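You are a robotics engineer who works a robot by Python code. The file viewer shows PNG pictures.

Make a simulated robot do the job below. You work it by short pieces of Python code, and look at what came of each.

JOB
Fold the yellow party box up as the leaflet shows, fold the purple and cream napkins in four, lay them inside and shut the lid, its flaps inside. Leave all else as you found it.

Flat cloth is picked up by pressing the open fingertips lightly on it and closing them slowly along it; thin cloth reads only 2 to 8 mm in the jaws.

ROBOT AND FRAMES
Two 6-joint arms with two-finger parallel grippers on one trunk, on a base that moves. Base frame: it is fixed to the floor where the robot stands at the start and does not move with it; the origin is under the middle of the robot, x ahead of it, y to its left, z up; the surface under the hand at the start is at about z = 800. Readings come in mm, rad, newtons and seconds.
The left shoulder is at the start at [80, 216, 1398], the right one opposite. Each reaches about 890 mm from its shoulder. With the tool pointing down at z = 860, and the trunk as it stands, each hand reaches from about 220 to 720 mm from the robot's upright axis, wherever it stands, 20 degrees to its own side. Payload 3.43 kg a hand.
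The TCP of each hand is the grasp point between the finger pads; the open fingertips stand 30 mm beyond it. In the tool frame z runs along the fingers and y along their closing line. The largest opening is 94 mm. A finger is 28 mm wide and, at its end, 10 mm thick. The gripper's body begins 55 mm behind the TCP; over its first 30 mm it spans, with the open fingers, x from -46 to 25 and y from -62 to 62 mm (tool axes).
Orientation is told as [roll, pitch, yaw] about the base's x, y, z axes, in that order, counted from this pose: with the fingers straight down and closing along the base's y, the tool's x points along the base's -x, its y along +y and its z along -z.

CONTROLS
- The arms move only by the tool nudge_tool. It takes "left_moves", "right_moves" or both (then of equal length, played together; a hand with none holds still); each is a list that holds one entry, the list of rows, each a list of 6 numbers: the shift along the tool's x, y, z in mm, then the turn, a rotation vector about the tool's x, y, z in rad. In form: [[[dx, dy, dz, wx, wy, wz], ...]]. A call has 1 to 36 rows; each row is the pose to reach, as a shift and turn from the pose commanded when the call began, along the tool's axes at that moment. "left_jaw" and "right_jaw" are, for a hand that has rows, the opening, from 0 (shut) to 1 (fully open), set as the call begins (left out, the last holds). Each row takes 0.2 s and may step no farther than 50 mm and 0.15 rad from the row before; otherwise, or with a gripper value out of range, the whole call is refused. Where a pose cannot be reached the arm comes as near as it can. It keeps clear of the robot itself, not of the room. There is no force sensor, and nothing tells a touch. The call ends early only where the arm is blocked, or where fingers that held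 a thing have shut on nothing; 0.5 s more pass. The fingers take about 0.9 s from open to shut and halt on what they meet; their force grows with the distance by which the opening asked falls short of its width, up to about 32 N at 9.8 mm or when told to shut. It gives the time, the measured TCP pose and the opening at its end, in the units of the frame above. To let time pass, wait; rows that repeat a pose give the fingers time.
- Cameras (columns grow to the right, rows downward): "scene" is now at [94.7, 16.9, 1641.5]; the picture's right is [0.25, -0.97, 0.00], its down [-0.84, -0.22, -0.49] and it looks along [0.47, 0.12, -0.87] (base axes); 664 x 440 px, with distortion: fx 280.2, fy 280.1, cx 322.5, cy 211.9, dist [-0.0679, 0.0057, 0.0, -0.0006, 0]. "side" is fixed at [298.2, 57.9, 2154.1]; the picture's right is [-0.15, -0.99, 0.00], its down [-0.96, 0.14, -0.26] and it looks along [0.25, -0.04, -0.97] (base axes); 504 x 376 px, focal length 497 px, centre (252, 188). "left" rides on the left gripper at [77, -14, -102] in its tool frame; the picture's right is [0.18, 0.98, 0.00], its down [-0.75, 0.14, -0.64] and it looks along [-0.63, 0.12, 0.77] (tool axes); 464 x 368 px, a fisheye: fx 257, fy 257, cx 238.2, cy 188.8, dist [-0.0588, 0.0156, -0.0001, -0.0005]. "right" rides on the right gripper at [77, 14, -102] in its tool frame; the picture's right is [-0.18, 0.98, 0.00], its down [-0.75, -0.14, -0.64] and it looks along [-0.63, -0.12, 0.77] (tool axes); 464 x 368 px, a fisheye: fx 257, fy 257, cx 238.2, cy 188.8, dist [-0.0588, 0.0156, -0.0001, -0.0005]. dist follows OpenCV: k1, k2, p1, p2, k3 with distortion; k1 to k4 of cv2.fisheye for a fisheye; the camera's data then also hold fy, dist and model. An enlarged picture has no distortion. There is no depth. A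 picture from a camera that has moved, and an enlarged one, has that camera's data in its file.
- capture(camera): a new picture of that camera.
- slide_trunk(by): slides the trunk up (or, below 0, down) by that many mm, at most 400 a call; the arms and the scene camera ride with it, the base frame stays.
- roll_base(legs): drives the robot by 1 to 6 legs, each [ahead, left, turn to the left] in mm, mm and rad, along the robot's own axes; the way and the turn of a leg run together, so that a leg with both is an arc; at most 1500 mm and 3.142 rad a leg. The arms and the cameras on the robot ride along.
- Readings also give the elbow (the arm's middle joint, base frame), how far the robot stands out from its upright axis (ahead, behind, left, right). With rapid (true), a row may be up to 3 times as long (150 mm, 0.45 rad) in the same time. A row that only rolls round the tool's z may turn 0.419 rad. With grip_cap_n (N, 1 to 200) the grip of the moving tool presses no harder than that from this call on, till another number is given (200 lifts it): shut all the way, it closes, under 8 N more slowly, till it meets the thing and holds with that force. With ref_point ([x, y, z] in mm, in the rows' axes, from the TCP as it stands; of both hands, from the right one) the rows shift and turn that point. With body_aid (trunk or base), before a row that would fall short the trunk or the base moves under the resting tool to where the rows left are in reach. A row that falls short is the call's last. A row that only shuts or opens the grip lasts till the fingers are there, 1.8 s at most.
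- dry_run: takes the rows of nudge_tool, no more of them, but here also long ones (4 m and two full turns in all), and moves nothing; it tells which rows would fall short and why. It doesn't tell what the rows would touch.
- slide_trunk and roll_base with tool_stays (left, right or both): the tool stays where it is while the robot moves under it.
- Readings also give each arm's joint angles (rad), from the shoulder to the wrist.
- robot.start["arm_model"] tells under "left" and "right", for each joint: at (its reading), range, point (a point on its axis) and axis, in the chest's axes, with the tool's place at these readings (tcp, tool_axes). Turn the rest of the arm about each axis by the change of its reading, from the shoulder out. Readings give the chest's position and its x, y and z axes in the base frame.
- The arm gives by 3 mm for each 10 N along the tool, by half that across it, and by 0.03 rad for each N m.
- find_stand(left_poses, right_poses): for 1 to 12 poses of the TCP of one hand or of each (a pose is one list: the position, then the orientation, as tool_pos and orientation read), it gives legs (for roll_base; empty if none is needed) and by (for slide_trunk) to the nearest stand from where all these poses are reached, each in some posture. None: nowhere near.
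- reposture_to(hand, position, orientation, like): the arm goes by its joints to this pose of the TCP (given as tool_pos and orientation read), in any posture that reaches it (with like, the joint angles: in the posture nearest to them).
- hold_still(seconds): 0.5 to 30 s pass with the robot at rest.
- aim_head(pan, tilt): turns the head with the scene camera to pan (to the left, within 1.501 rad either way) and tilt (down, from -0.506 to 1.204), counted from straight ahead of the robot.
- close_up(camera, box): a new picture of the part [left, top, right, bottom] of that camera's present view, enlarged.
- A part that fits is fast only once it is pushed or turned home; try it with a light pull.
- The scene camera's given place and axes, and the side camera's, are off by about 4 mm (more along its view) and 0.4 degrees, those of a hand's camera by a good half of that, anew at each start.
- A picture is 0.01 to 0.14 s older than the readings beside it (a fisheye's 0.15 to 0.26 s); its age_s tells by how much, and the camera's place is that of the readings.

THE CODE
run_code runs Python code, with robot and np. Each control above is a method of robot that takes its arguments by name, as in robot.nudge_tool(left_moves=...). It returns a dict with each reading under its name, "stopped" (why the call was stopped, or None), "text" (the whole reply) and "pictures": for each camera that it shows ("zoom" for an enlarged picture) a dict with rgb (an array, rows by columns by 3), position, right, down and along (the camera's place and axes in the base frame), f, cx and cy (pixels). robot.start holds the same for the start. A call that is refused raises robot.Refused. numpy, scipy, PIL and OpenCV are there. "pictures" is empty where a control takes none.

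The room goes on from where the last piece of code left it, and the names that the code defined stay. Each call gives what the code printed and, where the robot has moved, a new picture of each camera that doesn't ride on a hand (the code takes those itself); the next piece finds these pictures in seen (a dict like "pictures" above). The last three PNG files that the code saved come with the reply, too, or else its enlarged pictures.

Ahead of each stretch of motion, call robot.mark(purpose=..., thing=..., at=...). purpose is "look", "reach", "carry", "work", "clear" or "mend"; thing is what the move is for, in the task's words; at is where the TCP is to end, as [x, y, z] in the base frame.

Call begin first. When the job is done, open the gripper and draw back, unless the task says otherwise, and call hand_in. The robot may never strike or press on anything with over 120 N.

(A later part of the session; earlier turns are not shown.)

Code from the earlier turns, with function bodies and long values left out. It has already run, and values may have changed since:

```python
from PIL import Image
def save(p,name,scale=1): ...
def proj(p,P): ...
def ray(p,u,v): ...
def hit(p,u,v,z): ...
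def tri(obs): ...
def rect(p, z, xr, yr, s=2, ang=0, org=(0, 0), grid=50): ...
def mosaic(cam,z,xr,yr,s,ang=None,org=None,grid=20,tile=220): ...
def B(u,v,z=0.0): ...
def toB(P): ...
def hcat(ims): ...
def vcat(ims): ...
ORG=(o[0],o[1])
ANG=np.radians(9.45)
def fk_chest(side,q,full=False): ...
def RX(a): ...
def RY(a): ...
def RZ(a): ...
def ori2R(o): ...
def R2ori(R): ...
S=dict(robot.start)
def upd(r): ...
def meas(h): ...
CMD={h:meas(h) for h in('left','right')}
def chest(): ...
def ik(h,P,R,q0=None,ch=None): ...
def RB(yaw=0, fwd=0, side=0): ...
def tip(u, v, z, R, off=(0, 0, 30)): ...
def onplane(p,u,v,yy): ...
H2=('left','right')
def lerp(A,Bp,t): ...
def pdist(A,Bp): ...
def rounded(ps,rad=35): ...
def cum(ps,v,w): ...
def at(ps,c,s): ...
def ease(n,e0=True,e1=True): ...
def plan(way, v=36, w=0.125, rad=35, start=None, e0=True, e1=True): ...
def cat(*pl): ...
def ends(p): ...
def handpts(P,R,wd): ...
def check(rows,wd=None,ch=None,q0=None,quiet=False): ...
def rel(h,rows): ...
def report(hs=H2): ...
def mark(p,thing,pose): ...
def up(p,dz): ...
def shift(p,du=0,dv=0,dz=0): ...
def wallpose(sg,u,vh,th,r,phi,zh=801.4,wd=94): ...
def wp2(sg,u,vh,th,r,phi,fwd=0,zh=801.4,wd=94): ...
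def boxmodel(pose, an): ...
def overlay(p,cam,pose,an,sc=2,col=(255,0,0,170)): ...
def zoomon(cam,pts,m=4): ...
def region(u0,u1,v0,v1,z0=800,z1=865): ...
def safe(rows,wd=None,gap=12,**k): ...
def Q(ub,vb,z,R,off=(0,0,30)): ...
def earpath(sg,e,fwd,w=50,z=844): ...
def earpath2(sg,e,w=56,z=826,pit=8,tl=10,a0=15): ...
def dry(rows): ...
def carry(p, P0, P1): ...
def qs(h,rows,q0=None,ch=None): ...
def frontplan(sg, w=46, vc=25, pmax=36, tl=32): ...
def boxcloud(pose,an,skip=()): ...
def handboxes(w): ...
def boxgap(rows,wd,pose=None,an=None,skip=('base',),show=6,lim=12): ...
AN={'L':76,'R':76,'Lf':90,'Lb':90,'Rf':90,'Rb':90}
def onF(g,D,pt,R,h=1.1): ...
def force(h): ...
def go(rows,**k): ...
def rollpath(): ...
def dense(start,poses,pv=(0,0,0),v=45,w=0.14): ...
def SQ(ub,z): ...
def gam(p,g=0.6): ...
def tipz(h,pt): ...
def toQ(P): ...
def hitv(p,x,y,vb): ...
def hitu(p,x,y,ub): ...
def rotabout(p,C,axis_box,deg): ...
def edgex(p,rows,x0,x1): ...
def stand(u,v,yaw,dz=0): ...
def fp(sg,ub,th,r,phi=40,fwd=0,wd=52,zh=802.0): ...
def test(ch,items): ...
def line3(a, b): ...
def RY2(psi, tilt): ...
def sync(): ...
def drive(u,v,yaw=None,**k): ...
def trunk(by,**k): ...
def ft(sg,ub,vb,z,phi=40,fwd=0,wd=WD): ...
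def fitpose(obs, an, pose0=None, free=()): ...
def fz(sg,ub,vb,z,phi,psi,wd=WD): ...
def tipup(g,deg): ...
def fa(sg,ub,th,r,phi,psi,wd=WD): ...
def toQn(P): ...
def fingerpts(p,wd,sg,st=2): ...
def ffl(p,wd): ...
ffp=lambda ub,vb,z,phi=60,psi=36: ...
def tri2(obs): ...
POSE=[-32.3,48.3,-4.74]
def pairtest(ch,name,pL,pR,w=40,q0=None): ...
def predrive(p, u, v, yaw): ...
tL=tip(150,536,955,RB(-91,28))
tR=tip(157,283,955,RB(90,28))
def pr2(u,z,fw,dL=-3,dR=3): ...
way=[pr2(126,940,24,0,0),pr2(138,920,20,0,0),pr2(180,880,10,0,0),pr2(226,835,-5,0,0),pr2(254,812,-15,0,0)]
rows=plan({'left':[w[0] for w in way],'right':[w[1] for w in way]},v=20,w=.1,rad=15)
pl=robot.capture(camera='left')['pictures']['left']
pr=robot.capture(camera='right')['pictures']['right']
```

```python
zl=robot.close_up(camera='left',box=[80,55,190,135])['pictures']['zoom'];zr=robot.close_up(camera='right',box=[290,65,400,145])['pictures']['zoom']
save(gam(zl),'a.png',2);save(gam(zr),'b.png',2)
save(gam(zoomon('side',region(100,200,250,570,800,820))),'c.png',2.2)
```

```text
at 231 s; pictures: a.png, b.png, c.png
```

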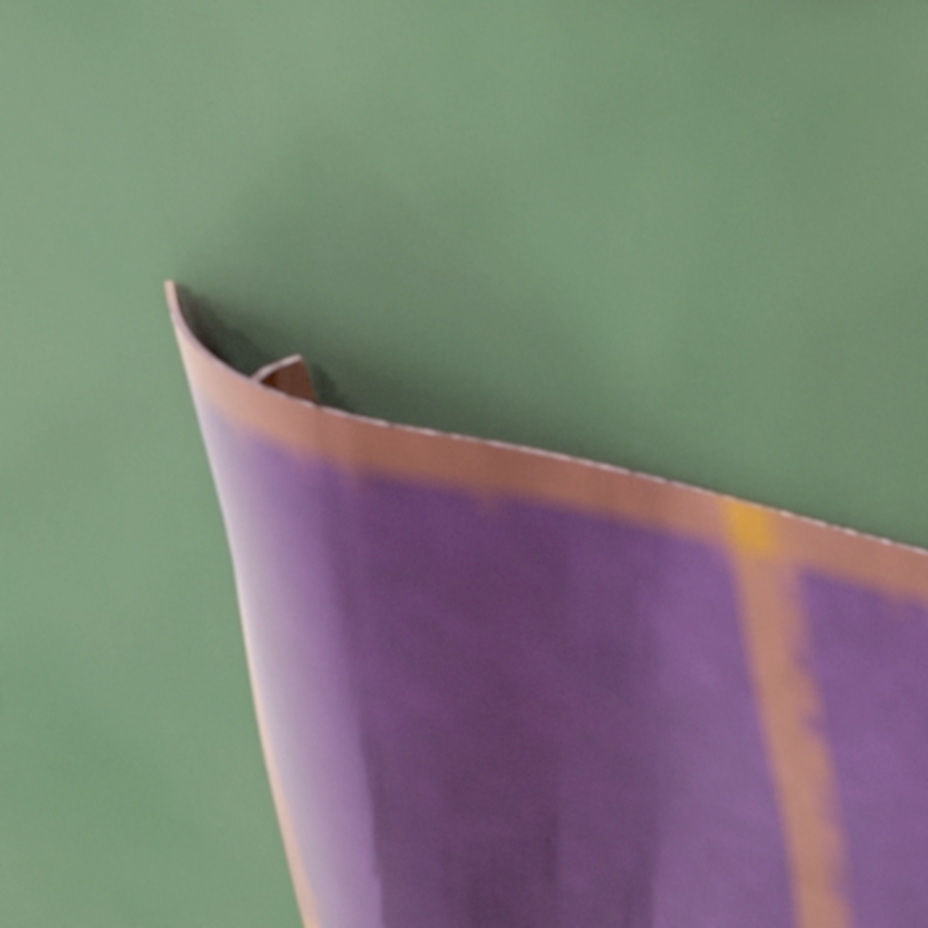

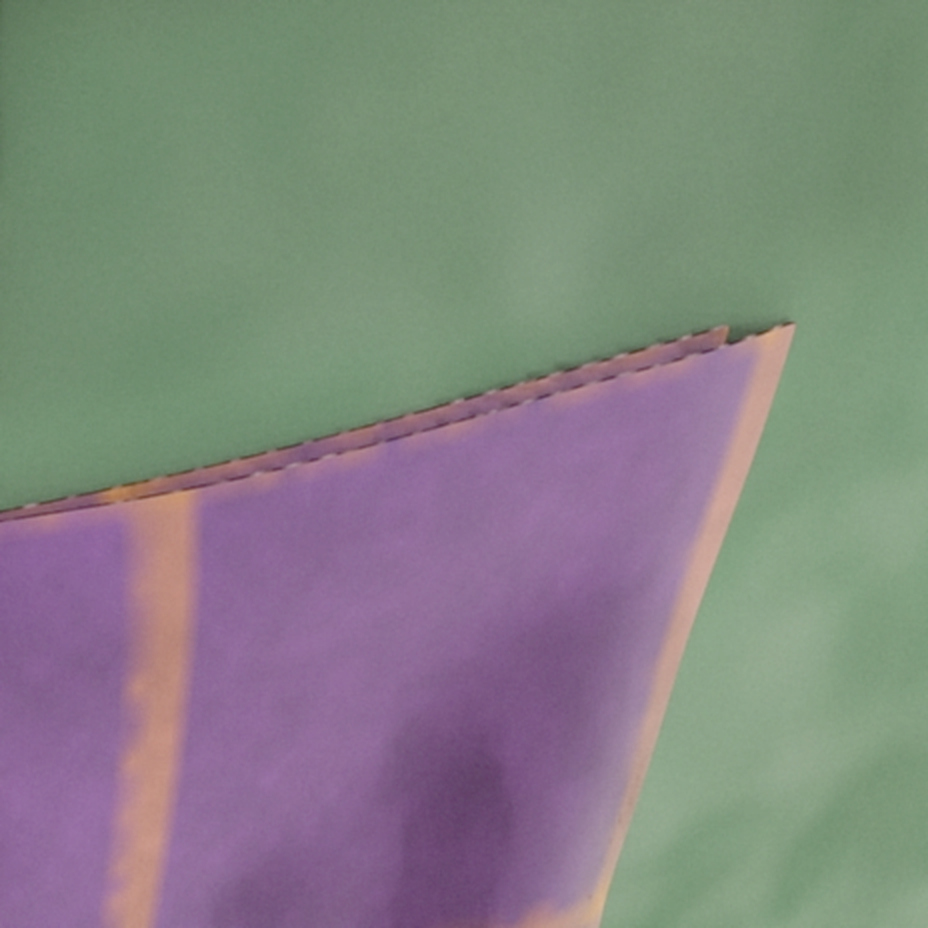

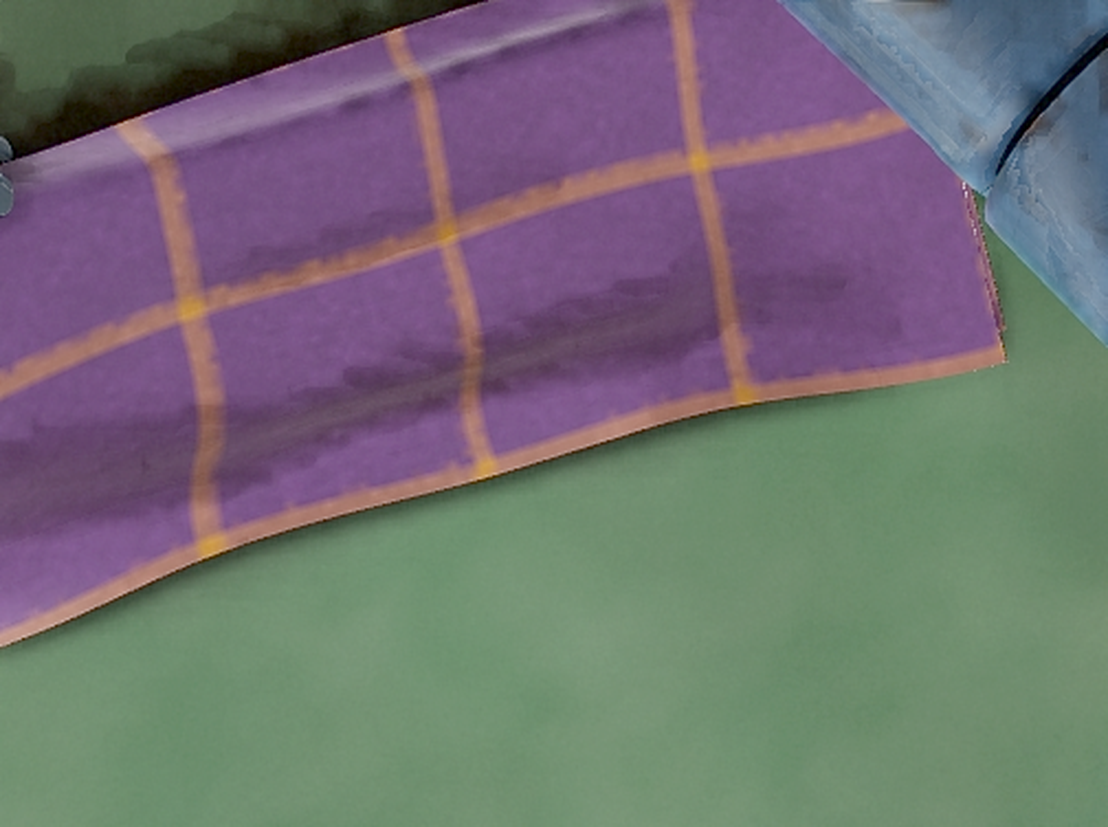

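```python
e=pr2(292,812,-8,-3,3)
rows=plan({'left':[e[0]],'right':[e[1]]},v=12)
safe(rows,{'left':3,'right':3});assert dry(rows)
mark('work','purple napkin, drawn flat',e[0])
go(rows)
zl=robot.close_up(camera='left',box=[80,55,260,175])['pictures']['zoom'];zr=robot.close_up(camera='right',box=[220,55,400,175])['pictures']['zoom']
hcat([Image.fromarray(gam(p)['rgb']) for p in(zl,zr)]).resize((1392,464)).save('b.png')
mosaic('side',802,(100,360),(220,620),2.4,grid=50).save('a.png')
```

```text
rows 4 hand gap 160@0 arm gap 150@0 {'left': ('err 0.0 margin 0.37 dq 0.04 zmin 809', [-0.13, 0.84, 0.0, 0.54, -0.02, -1.52, -1.76]), 'right': ('err 0.0 margin 0.15 dq 0.03 zmin 809', [-0.2, 0.53, 0.0, 1.11, 0.07, -1.76, -1.05])}
dry: every row is in reach
t 232.8
  left TCP(box) [293.7 535.2 841.9] off cmd [ 0.5 -0.8  0.2] rot [-0.001  0.001  0.002] w 2.3
  right TCP(box) [299.2 282.6 841.5] off cmd [ 0.  -0.4 -0.2] rot [-0.     0.     0.001] w 2.3
at 233 s; pictures: scene, side, b.png, a.png
```

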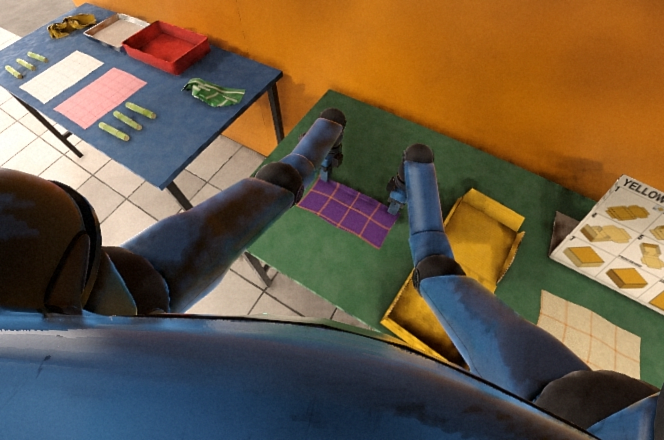

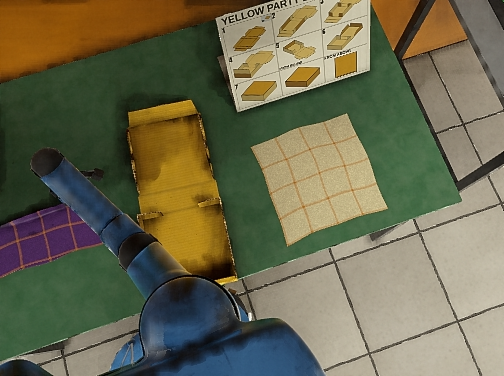

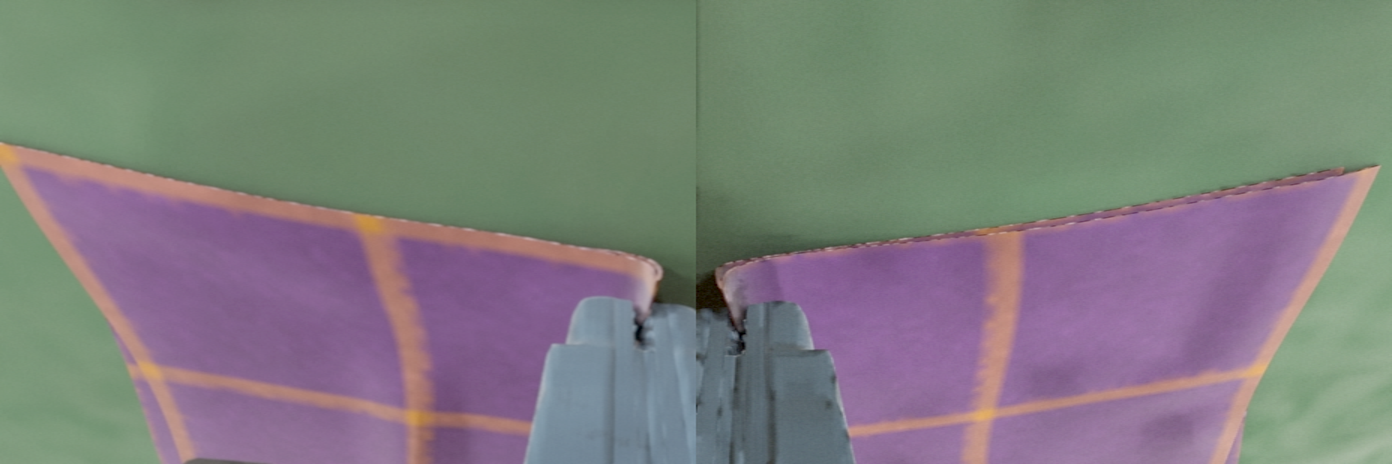

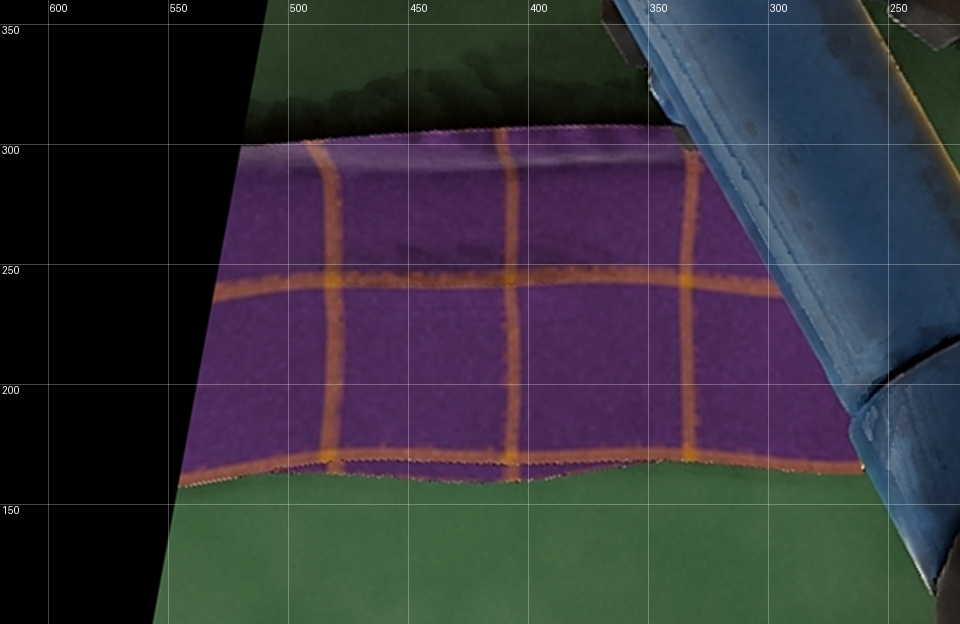

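```python
g2L=tip(187,409,799.8,RB(0,5));g2R=tip(290,409,799.8,RB(180,-4))
pL=tip(178,412,870,RB(0,10));pR=tip(292,400,870,RB(180,-2,4))
rows=plan({'left':[shift(CMD['left'],-4,0,45),tip(215,500,875,RB(-55,8)),pL],'right':[shift(CMD['right'],0,0,45),tip(300,320,875,RB(125,-2,4)),pR]},rad=25)
q=safe(rows,{'left':42,'right':42});assert dry(rows)
check({'left':[g2L],'right':[g2R]},{'left':42,'right':42},q0=q)
mark('clear','purple napkin',rows['left'][2])
go({'left':[CMD['left']],'right':[CMD['right']]},lj=30,rj=30,cap=200,quiet=True)
go({h:rows[h][:3] for h in rows},quiet=True)
mark('reach','purple napkin, middle of the strip',g2L)
go({h:rows[h][3:] for h in rows},lj=44,rj=44)
pl=robot.capture(camera='left')['pictures']['left'];pr=robot.capture(camera='right')['pictures']['right']
a=rect(pl,802,(140,340),(230,590),2.8,ANG,ORG,20);b=rect(pr,802,(140,340),(230,590),2.8,ANG,ORG,20)
vcat([a,b]).save('a.png');mosaic('scene',802,(100,360),(220,620),2.4,grid=50).save('b.png')
```

```text
rows 16 hand gap 40@13 arm gap 27@15 {'left': ('err 0.0 margin 0.17 dq 0.27 zmin 825', [-0.36, 0.18, 0.0, 1.81, -0.01, -1.82, 0.04]), 'right': ('err 0.0 margin 0.13 dq 0.11 zmin 825', [-0.38, 0.65, 0.0, 1.08, 0.08, -1.72, -2.44])}
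dry: every row is in reach
rows 1 hand gap 25@0 arm gap -1@0 {'left': ('err 0.0 margin 0.33 dq 0.27 zmin 799', [-0.36, 0.23, 0.0, 1.54, -0.0, -1.68, 0.05]), 'right': ('err 0.0 margin 0.56 dq 0.48 zmin 799', [-0.41, 0.79, 0.0, 0.61, 0.05, -1.45, -2.43])}
t 237.9
  left TCP(box) [172.3 411.3 899.1] off cmd [-0.5 -0.7 -0.4] rot [ 0.002 -0.001  0.001] w 44.3
  right TCP(box) [293.1 397.  900.1] off cmd [ 0.  -0.9  0.2] rot [0.002 0.003 0.002] w 44.3
at 238 s; pictures: scene, side, a.png, b.png
```

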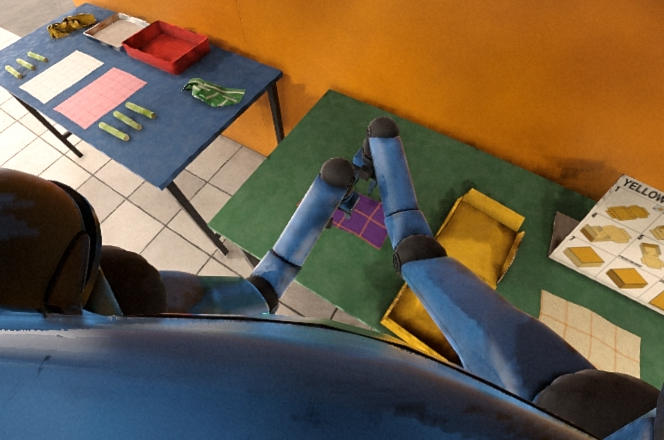

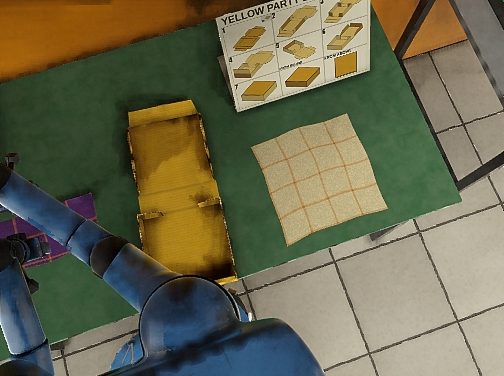

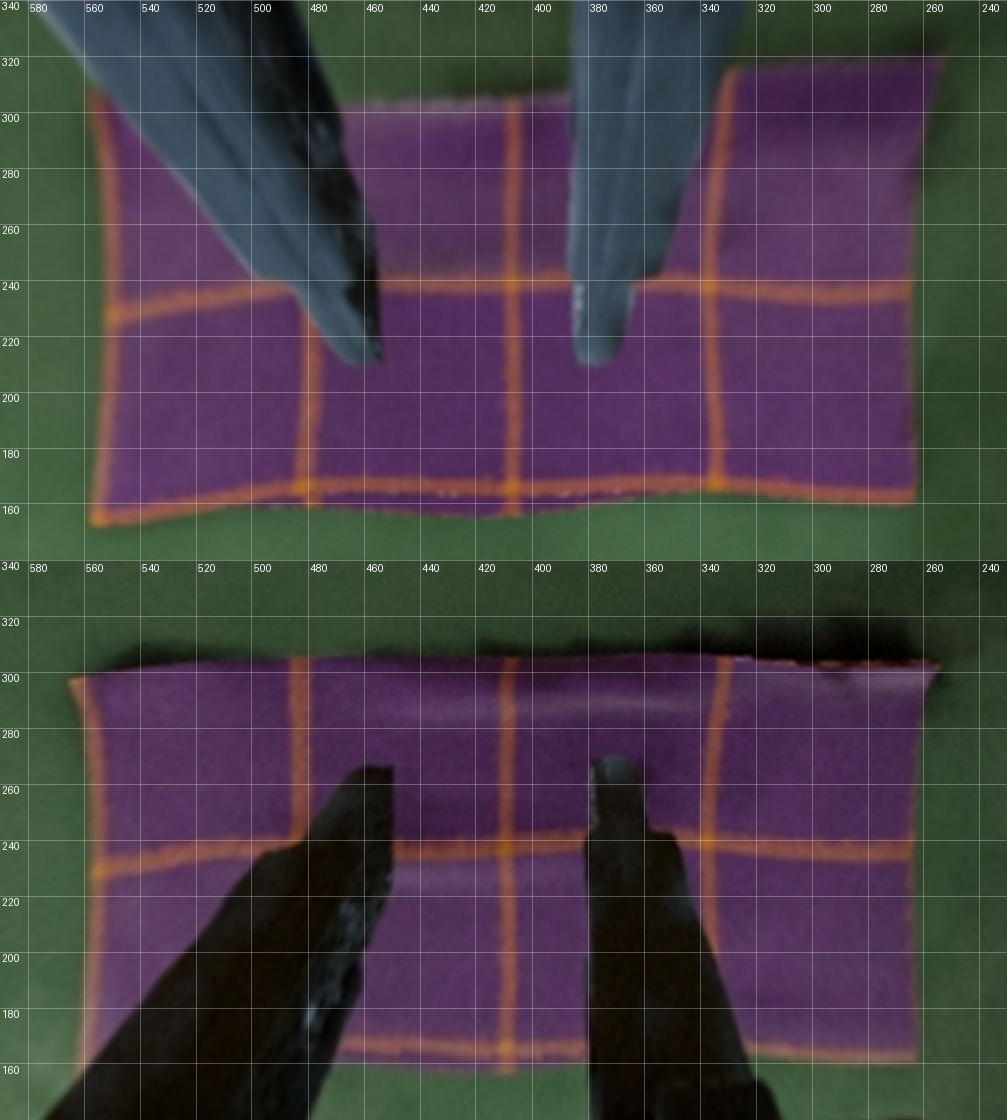

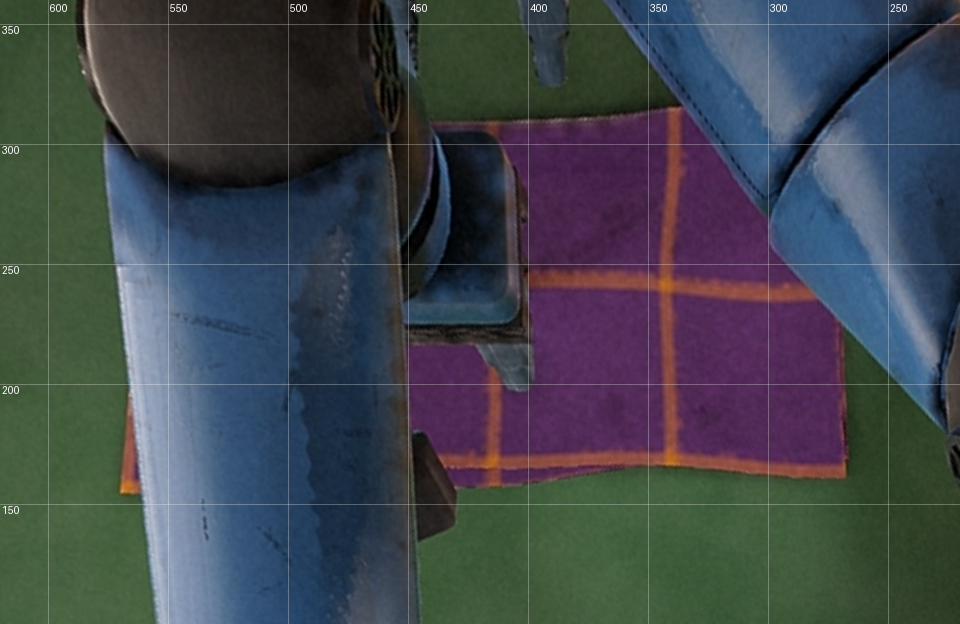

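```python
g2L=tip(186,411,801.4,RB(0,6));g2R=tip(283,411,801.0,RB(180,-4))
rows=plan({'left':[up(g2L,25),g2L],'right':[up(g2R,25),g2R]},v=24,rad=15)
check(rows,{'left':44,'right':44});assert dry(rows)
mark('reach','purple napkin, middle of the strip',g2L)
go(rows);force('left');force('right')
go({'left':[g2L],'right':[g2R]},lj=0,rj=0,cap=7)
pl=robot.capture(camera='left')['pictures']['left'];pr=robot.capture(camera='right')['pictures']['right']
hcat([Image.fromarray(gam(p)['rgb']) for p in(pl,pr)]).resize((1392,552)).save('b.png')
zl=robot.close_up(camera='left',box=[190,70,290,170])['pictures']['zoom'];zr=robot.close_up(camera='right',box=[190,70,290,170])['pictures']['zoom']
hcat([Image.fromarray(gam(p)['rgb']) for p in(zl,zr)]).resize((1392,696)).save('a.png')
```

```text
rows 3 hand gap 20@2 arm gap -3@1 {'left': ('err 0.0 margin 0.22 dq 0.10 zmin 800', [-0.36, 0.21, 0.0, 1.56, -0.0, -1.67, 0.04]), 'right': ('err 0.0 margin 0.35 dq 0.15 zmin 800', [-0.42, 0.76, 0.0, 0.66, 0.05, -1.48, -2.42])}
dry: every row is in reach
t 239.0
  left TCP(box) [182.5 410.4 833.1] off cmd [-0.4 -0.6  1.9] rot [ 0.001 -0.003  0.001] w 44.1
  right TCP(box) [284.7 410.7 832.2] off cmd [-0.4 -0.3  1.3] rot [-0.     0.002 -0.001] w 44.3
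  left force on tool (box axes) [-2. -4.  6.] torque [ 0.01 -0.11  0.04]
  right force on tool (box axes) [-3. -2.  4.] torque [-0.01  0.07 -0.04]
t 242.3
  left TCP(box) [183.3 410.2 833.3] off cmd [ 0.4 -0.8  2.1] rot [ 0.003 -0.003  0.001] w 2.9
  right TCP(box) [284.8 410.7 832.1] off cmd [-0.3 -0.3  1.2] rot [ 0.001 -0.005  0.003] w 1.9
at 242 s; pictures: scene, side, b.png, a.png
```

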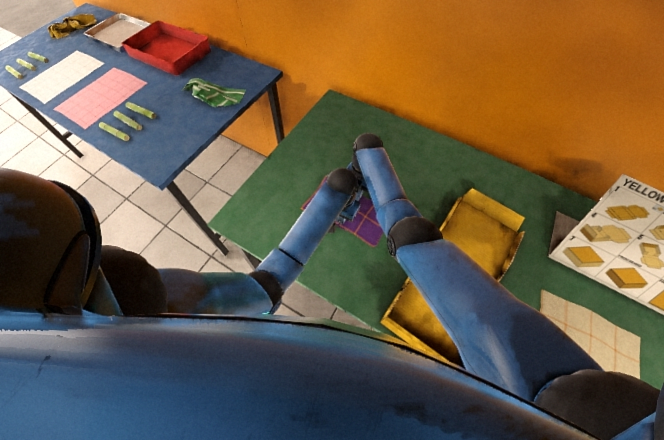

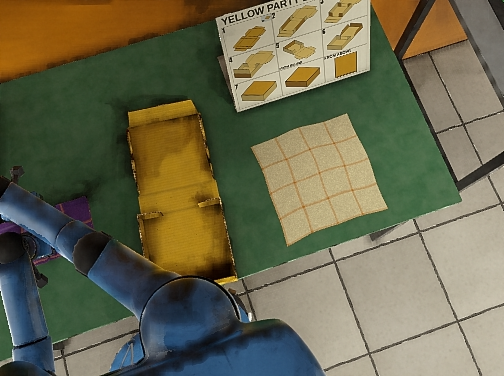

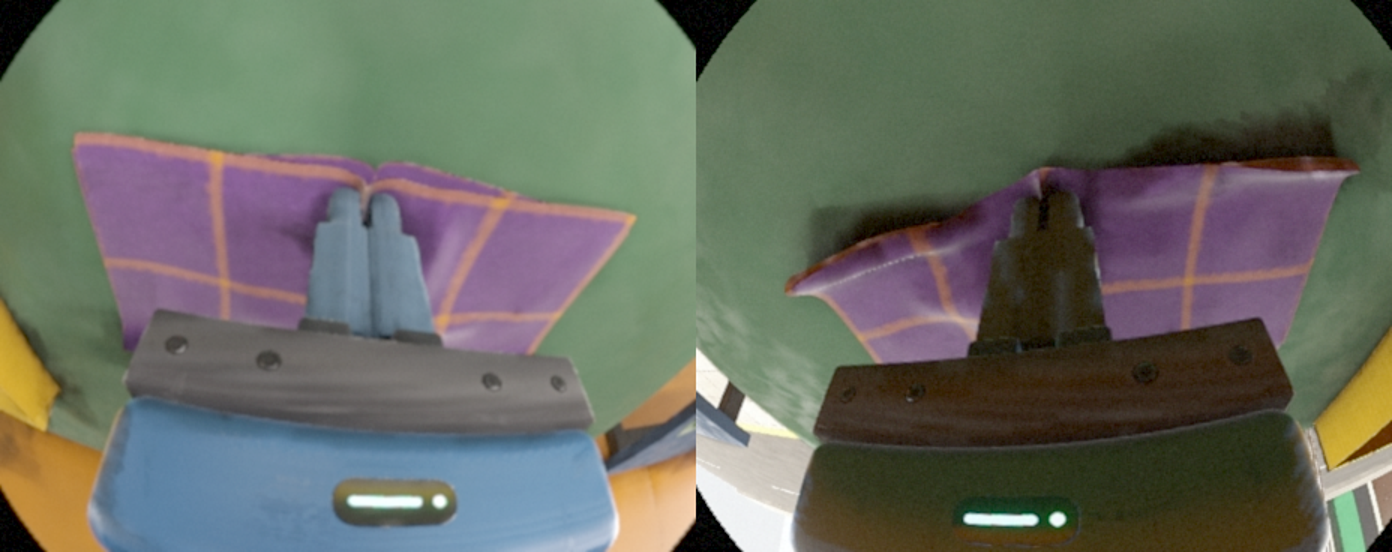

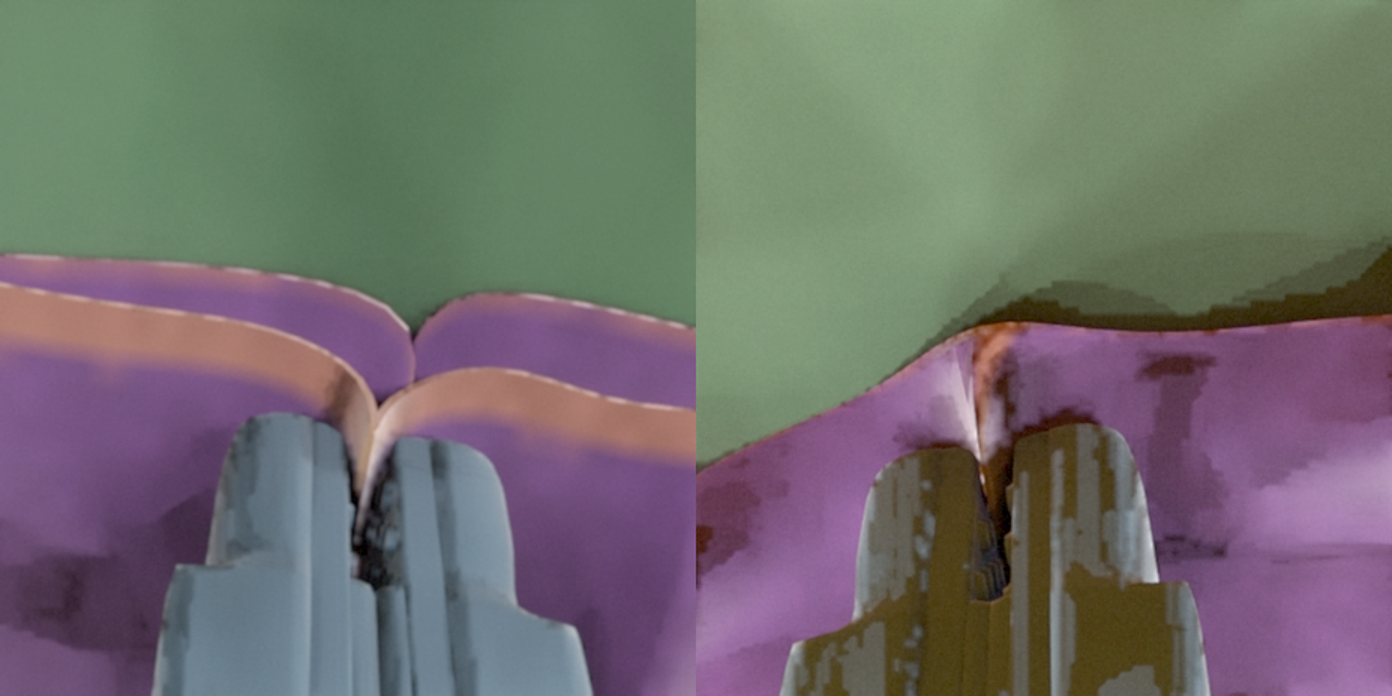

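```python
def pair(vb,z,sd,ubc=114,sgn=1,half=48.5):
    # near hand, far hand in box coordinates; sd: fingers point toward +v
    return Q(ubc-half,vb,z,RB(0,6,sd)),Q(ubc+half,vb,z,RB(180,-4,sd))
q0={h:S[h+'_joint angles'] for h in H2}
for u,v,yaw in[(-278,-110,18),(-278,-150,18),(-290,-150,10)]:
  for dz in(40,100):
    ch=stand(u,v,yaw,dz);print('--',u,v,yaw,dz)
    for nm,p in[('out',pair(190,935,0)),('wall',pair(100,905,0)),('end',pair(-55,814,18))]:pairtest(ch,nm,*p,w=3,q0=q0)
```

```text
-- -278 -110 18 40
out: rows 1 hand gap 20@0 arm gap 26@0 {'left': ('err 0.0 margin 0.11 dq 0.50 zmin 934', [0.06, -0.08, 0.0, 2.06, 0.05, -1.89, -0.44]), 'right': ('err 0.0 margin 0.38 dq 0.41 zmin 934', [-0.73, 0.75, 0.0, 0.84, 0.06, -1.62, -2.01])}
wall: rows 1 hand gap 20@0 arm gap 21@0 {'left': ('err 0.0 margin 0.22 dq 0.50 zmin 904', [-0.23, -0.17, 0.0, 2.06, 0.02, -1.79, -0.17]), 'right': ('err 0.0 margin 0.25 dq 0.58 zmin 904', [-0.66, 0.46, 0.0, 1.26, 0.06, -1.75, -2.08])}
end: rows 1 hand gap 20@0 arm gap -7@0 {'left': ('err 0.0 margin 0.36 dq 0.60 zmin 809', [-0.96, -0.06, 0.0, 1.62, -0.32, -1.64, 0.54]), 'right': ('err 0.0 margin 0.54 dq 0.95 zmin 810', [-0.31, -0.05, 0.0, 1.62, 0.29, -1.42, -2.46])}
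-- -278 -110 18 100
out: rows 1 hand gap 20@0 arm gap 27@0 {'left': ('err 0.0 margin 0.30 dq 0.49 zmin 934', [0.06, -0.11, 0.0, 1.91, 0.05, -1.7, -0.45]), 'right': ('err 0.0 margin 0.45 dq 0.39 zmin 934', [-0.73, 0.84, 0.0, 0.48, 0.06, -1.35, -2.03])}
wall: rows 1 hand gap 20@0 arm gap 21@0 {'left': ('err 0.0 margin 0.41 dq 0.41 zmin 904', [-0.23, -0.19, 0.0, 1.89, 0.02, -1.59, -0.17]), 'right': ('err 0.0 margin 0.45 dq 0.37 zmin 904', [-0.66, 0.47, 0.0, 1.05, 0.06, -1.56, -2.09])}
end: rows 1 hand gap 20@0 arm gap -2@0 {'left': ('err 0.0 margin 0.55 dq 0.60 zmin 809', [-0.96, -0.02, 0.0, 1.39, -0.32, -1.46, 0.6]), 'right': ('err 0.0 margin 0.48 dq 0.78 zmin 810', [-0.31, -0.02, 0.0, 1.39, 0.3, -1.23, -2.52])}
-- -278 -150 18 40
out: rows 1 hand gap 20@0 arm gap 29@0 {'left': ('err 0.0 margin 0.11 dq 0.59 zmin 934', [0.17, -0.03, 0.0, 2.02, 0.06, -1.9, -0.55]), 'right': ('err 0.0 margin 0.28 dq 0.42 zmin 934', [-0.76, 1.02, 0.0, 0.32, 0.07, -1.36, -2.0])}
wall: rows 1 hand gap 20@0 arm gap 24@0 {'left': ('err 0.0 margin 0.22 dq 0.48 zmin 904', [-0.09, -0.16, 0.0, 2.05, 0.03, -1.79, -0.3]), 'right': ('err 0.0 margin 0.33 dq 0.39 zmin 904', [-0.7, 0.57, 0.0, 1.07, 0.06, -1.68, -2.04])}
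end: rows 1 hand gap 20@0 arm gap 1@0 {'left': ('err 0.0 margin 0.39 dq 0.50 zmin 809', [-0.86, -0.12, 0.0, 1.69, -0.33, -1.61, 0.44]), 'right': ('err 0.0 margin 0.62 dq 0.87 zmin 810', [-0.4, 0.02, 0.0, 1.55, 0.27, -1.39, -2.38])}
-- -278 -150 18 100
out: rows 1 hand gap 20@0 arm gap 29@0 {'left': ('err 0.0 margin 0.30 dq 0.61 zmin 934', [0.17, -0.06, 0.0, 1.86, 0.06, -1.71, -0.56]), 'right': ('err 18.4 margin 0.18 dq 0.46 zmin 934', [-0.76, 0.98, 0.0, 0.22, 0.07, -1.16, -2.0])}
wall: rows 1 hand gap 20@0 arm gap 25@0 {'left': ('err 0.0 margin 0.41 dq 0.39 zmin 904', [-0.09, -0.18, 0.0, 1.87, 0.03, -1.6, -0.3]), 'right': ('err 0.0 margin 0.55 dq 0.36 zmin 904', [-0.7, 0.61, 0.0, 0.82, 0.06, -1.46, -2.05])}
end: rows 1 hand gap 20@0 arm gap 5@0 {'left': ('err 0.0 margin 0.58 dq 0.50 zmin 809', [-0.86, -0.08, 0.0, 1.46, -0.33, -1.43, 0.5]), 'right': ('err 0.0 margin 0.57 dq 0.70 zmin 810', [-0.4, 0.05, 0.0, 1.31, 0.29, -1.2, -2.43])}
-- -290 -150 10 40
out: rows 1 hand gap 20@0 arm gap 26@0 {'left': ('err 0.0 margin 0.11 dq 0.71 zmin 934', [0.35, -0.07, 0.0, 2.06, 0.06, -1.9, -0.58]), 'right': ('err 22.6 margin 0.18 dq 0.46 zmin 934', [-0.87, 1.08, 0.0, 0.22, 0.06, -1.25, -2.04])}
wall: rows 1 hand gap 20@0 arm gap 21@0 {'left': ('err 0.0 margin 0.22 dq 0.53 zmin 904', [0.08, -0.21, 0.0, 2.09, 0.04, -1.79, -0.33]), 'right': ('err 0.0 margin 0.45 dq 0.38 zmin 904', [-0.8, 0.72, 0.0, 0.8, 0.06, -1.56, -2.09])}
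end: rows 1 hand gap 20@0 arm gap -1@0 {'left': ('err 0.0 margin 0.39 dq 0.42 zmin 809', [-0.74, -0.17, 0.0, 1.74, -0.33, -1.62, 0.46]), 'right': ('err 0.0 margin 0.59 dq 0.73 zmin 810', [-0.51, 0.13, 0.0, 1.41, 0.28, -1.38, -2.41])}
-- -290 -150 10 100
out: rows 1 hand gap 20@0 arm gap 24@0 {'left': ('err 0.0 margin 0.30 dq 0.71 zmin 934', [0.35, -0.11, 0.0, 1.9, 0.06, -1.71, -0.6]), 'right': ('err 41.5 margin 0.18 dq 0.46 zmin 934', [-0.87, 0.99, 0.0, 0.22, 0.07, -1.1, -2.04])}
wall: rows 1 hand gap 20@0 arm gap 27@0 {'left': ('err 0.0 margin 0.41 dq 0.44 zmin 904', [0.08, -0.23, 0.0, 1.92, 0.03, -1.59, -0.33]), 'right': ('err 0.3 margin 0.18 dq 0.46 zmin 904', [-0.8, 0.92, 0.0, 0.22, 0.07, -1.17, -2.11])}
end: rows 1 hand gap 20@0 arm gap 3@0 {'left': ('err 0.0 margin 0.57 dq 0.48 zmin 809', [-0.74, -0.13, 0.0, 1.51, -0.33, -1.44, 0.52]), 'right': ('err 0.0 margin 0.53 dq 0.58 zmin 810', [-0.51, 0.18, 0.0, 1.15, 0.3, -1.18, -2.47])}
at 242 s; pictures: none, as the robot has not moved
```

```python
SQ=(-278,-120,17.82)
mark('work','purple napkin, second fold',up(g2L,135))
trunk(85)
e=pair(52,937,0);eL,eR=predrive(e[0],*SQ),predrive(e[1],*SQ);print(toB(eL[0]),toB(eR[0]))
rows=plan({'left':[up(CMD['left'],50),eL],'right':[up(CMD['right'],50),eR]},v=28,rad=40)
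check(rows,{'left':3,'right':3});assert dry(rows)
go(rows)
pl=robot.capture(camera='left')['pictures']['left'];pr=robot.capture(camera='right')['pictures']['right']
hcat([Image.fromarray(gam(p)['rgb']) for p in(pl,pr)]).resize((1392,552)).save('b.png')
zl=robot.close_up(camera='left',box=[170,30,320,180])['pictures']['zoom'];zr=robot.close_up(camera='right',box=[170,30,320,180])['pictures']['zoom']
hcat([Image.fromarray(gam(p)['rgb']) for p in(zl,zr)]).resize((1392,696)).save('a.png')
```

```text
trunk None [131.0, 299.6, 1437.7]
[ 32.24356465 416.50658514 966.83565686] [134.12289639 408.06396625 966.92692151]
rows 9 hand gap 20@4 arm gap -6@1 {'left': ('err 0.0 margin 0.12 dq 0.11 zmin 898', [-0.35, -0.17, 0.0, 2.16, 0.0, -1.89, -0.04]), 'right': ('err 0.0 margin 0.10 dq 0.17 zmin 898', [-0.62, 0.37, 0.0, 1.49, 0.06, -1.9, -2.11])}
dry: every row is in reach
t 246.4
  left TCP(box) [ 31.8 416.8 967.2] off cmd [-0.5  0.3  0.4] rot [-0.002 -0.    -0.002] w 2.9
  right TCP(box) [134.  408.1 967.4] off cmd [-0.1 -0.   0.5] rot [ 0.005 -0.004  0.001] w 2.1
at 247 s; pictures: scene, side, b.png, a.png
```

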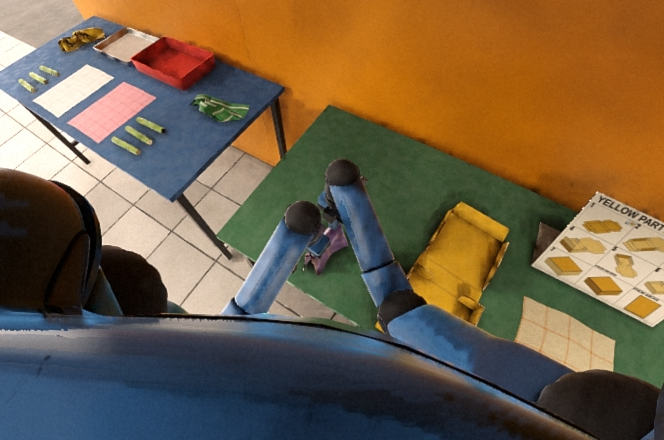

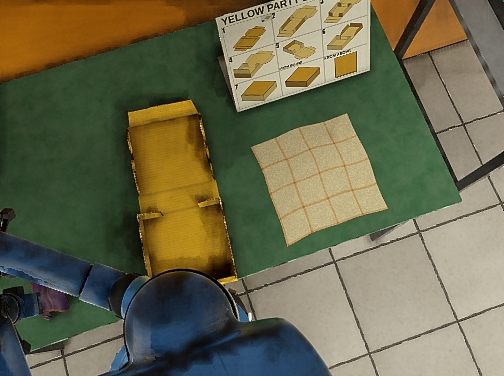

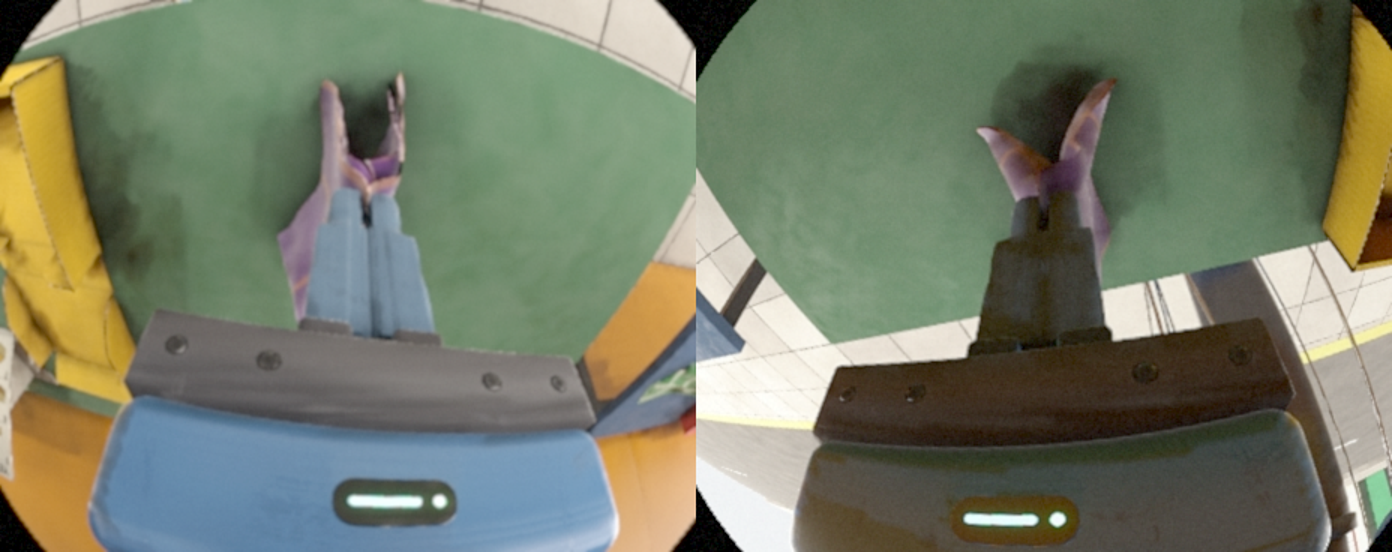

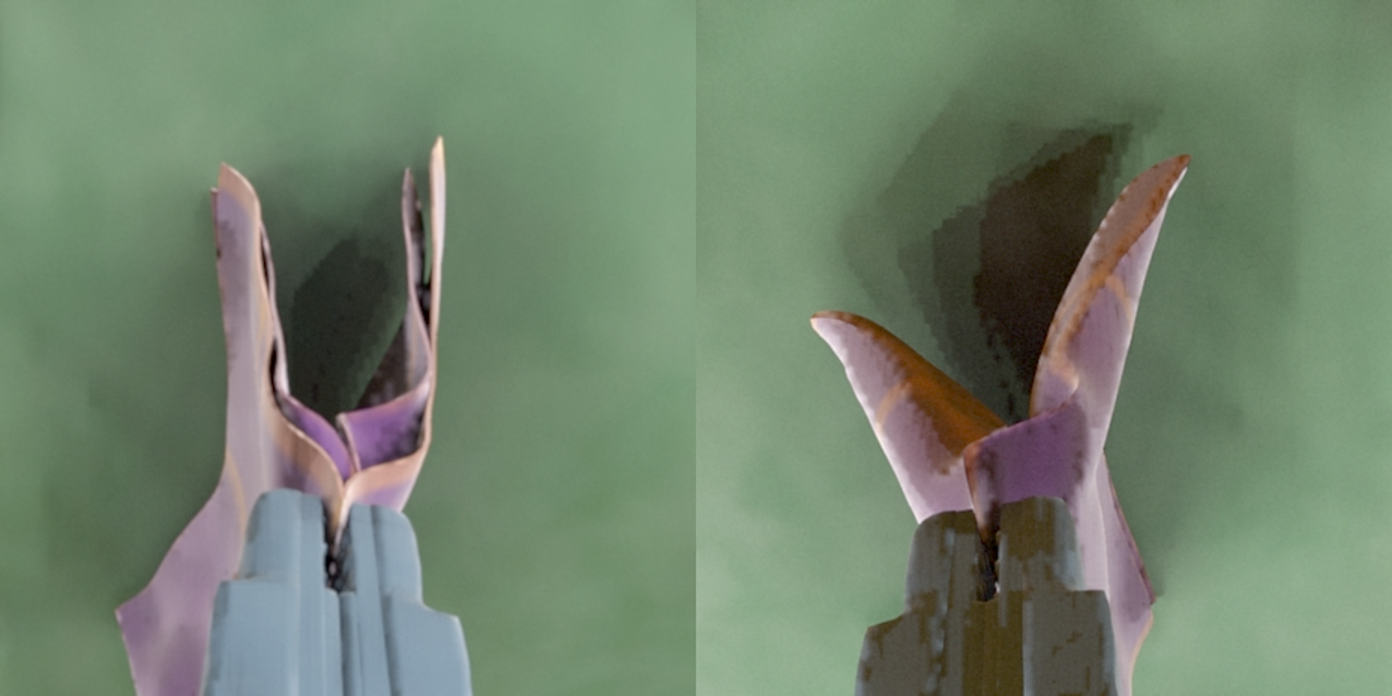

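```python
mark('carry','purple napkin, into the box',pair(-55,814,18)[0])
drive(*SQ);print([toQ(meas(h)[0]+meas(h)[1]@[0,0,30]).round(1) for h in H2],S['left_width'],S['right_width'])
pl=robot.capture(camera='left')['pictures']['left'];pr=robot.capture(camera='right')['pictures']['right']
hcat([overlay(gam(pl),'left',POSE,AN,1.5),overlay(gam(pr),'right',POSE,AN,1.5)]).save('b.png')
zs2=zoomon('side',region(-60,560,-200,260,800,865));overlay(zs2,'side',POSE,AN,2).save('a.png')
```

```text
stopped None t 249.7 axis [-279.6 -123.4    0. ] heading 17.42
[array([ 65.1,  49. , 937.7]), array([162.6,  49.1, 937.7])] 2.9 2.1
at 250 s; pictures: scene, side, b.png, a.png
```

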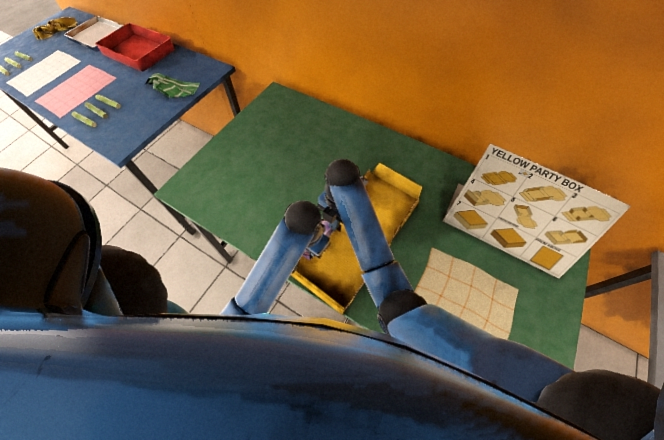

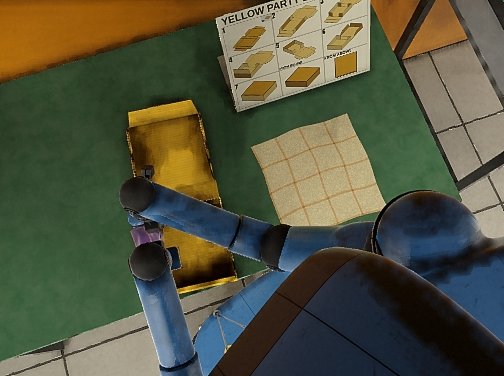

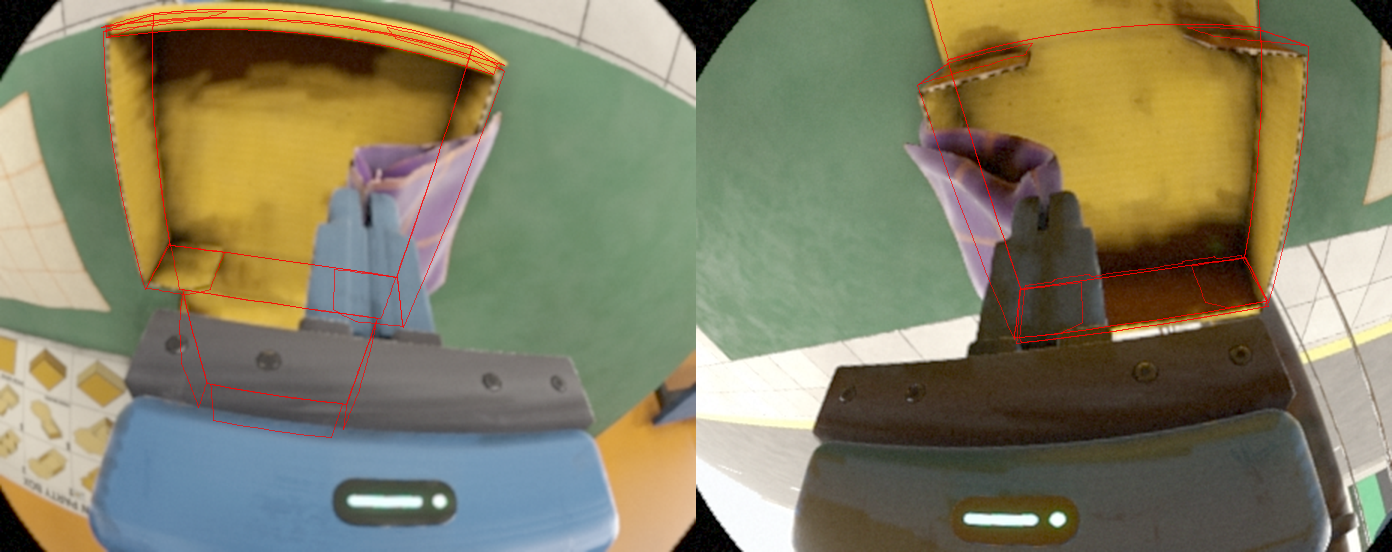

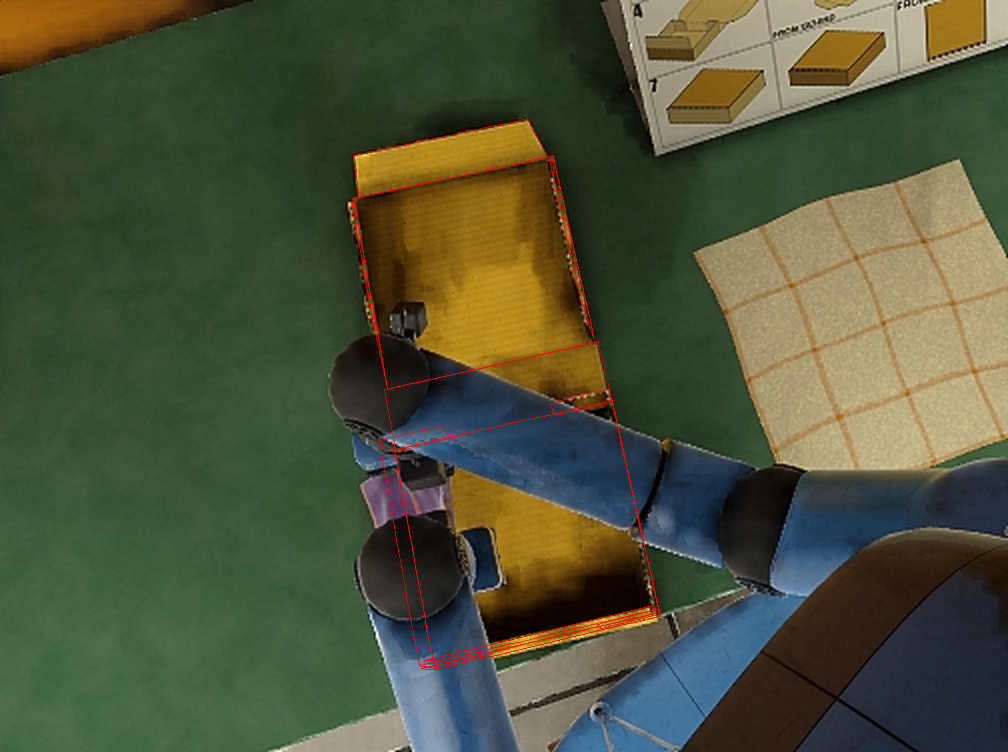

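```python
way=[pair(18,897,2),pair(-18,868,7),pair(-46,838,13),pair(-61,816,18)]
rows=plan({'left':[w[0] for w in way],'right':[w[1] for w in way]},v=19,w=.1,rad=20)
check(rows,{'left':3,'right':3});boxgap(rows,{'left':30,'right':30});assert dry(rows)
go(rows)
def handpics(name='b.png',s=1.5,ov=False):
    global pl,pr
    pl=robot.capture(camera='left')['pictures']['left'];pr=robot.capture(camera='right')['pictures']['right']
    hcat([overlay(gam(p),c,POSE,AN,s,col=(255,0,0,170 if ov else 0)) for p,c in((pl,'left'),(pr,'right'))]).save(name)
handpics()
zl=robot.close_up(camera='left',box=[210,60,440,290])['pictures']['zoom'];zr=robot.close_up(camera='right',box=[50,60,280,290])['pictures']['zoom']
hcat([Image.fromarray(gam(p)['rgb']) for p in(zl,zr)]).resize((1392,696)).save('a.png')
```

```text
rows 11 hand gap 20@0 arm gap -5@10 {'left': ('err 0.0 margin 0.14 dq 0.07 zmin 811', [-0.94, -0.07, 0.0, 1.65, -0.32, -1.65, 0.52]), 'right': ('err 0.0 margin 0.12 dq 0.07 zmin 812', [-0.34, -0.04, 0.0, 1.62, 0.28, -1.42, -2.44])}
 boxgap left ['9:7 finger/R', '10:2 finger/R']
 boxgap right ['9:7 finger/R', '10:2 finger/R']
dry: every row is in reach
t 252.6
  left TCP(box) [ 24.5 -25.7 844.4] off cmd [0.5 1.1 0. ] rot [0.002 0.002 0.002] w 2.9
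  right TCP(box) [125.7 -35.  844.7] off cmd [-0.2  0.3  0.2] rot [ 0.003 -0.001 -0.002] w 2.1
at 253 s; pictures: scene, side, b.png, a.png
```

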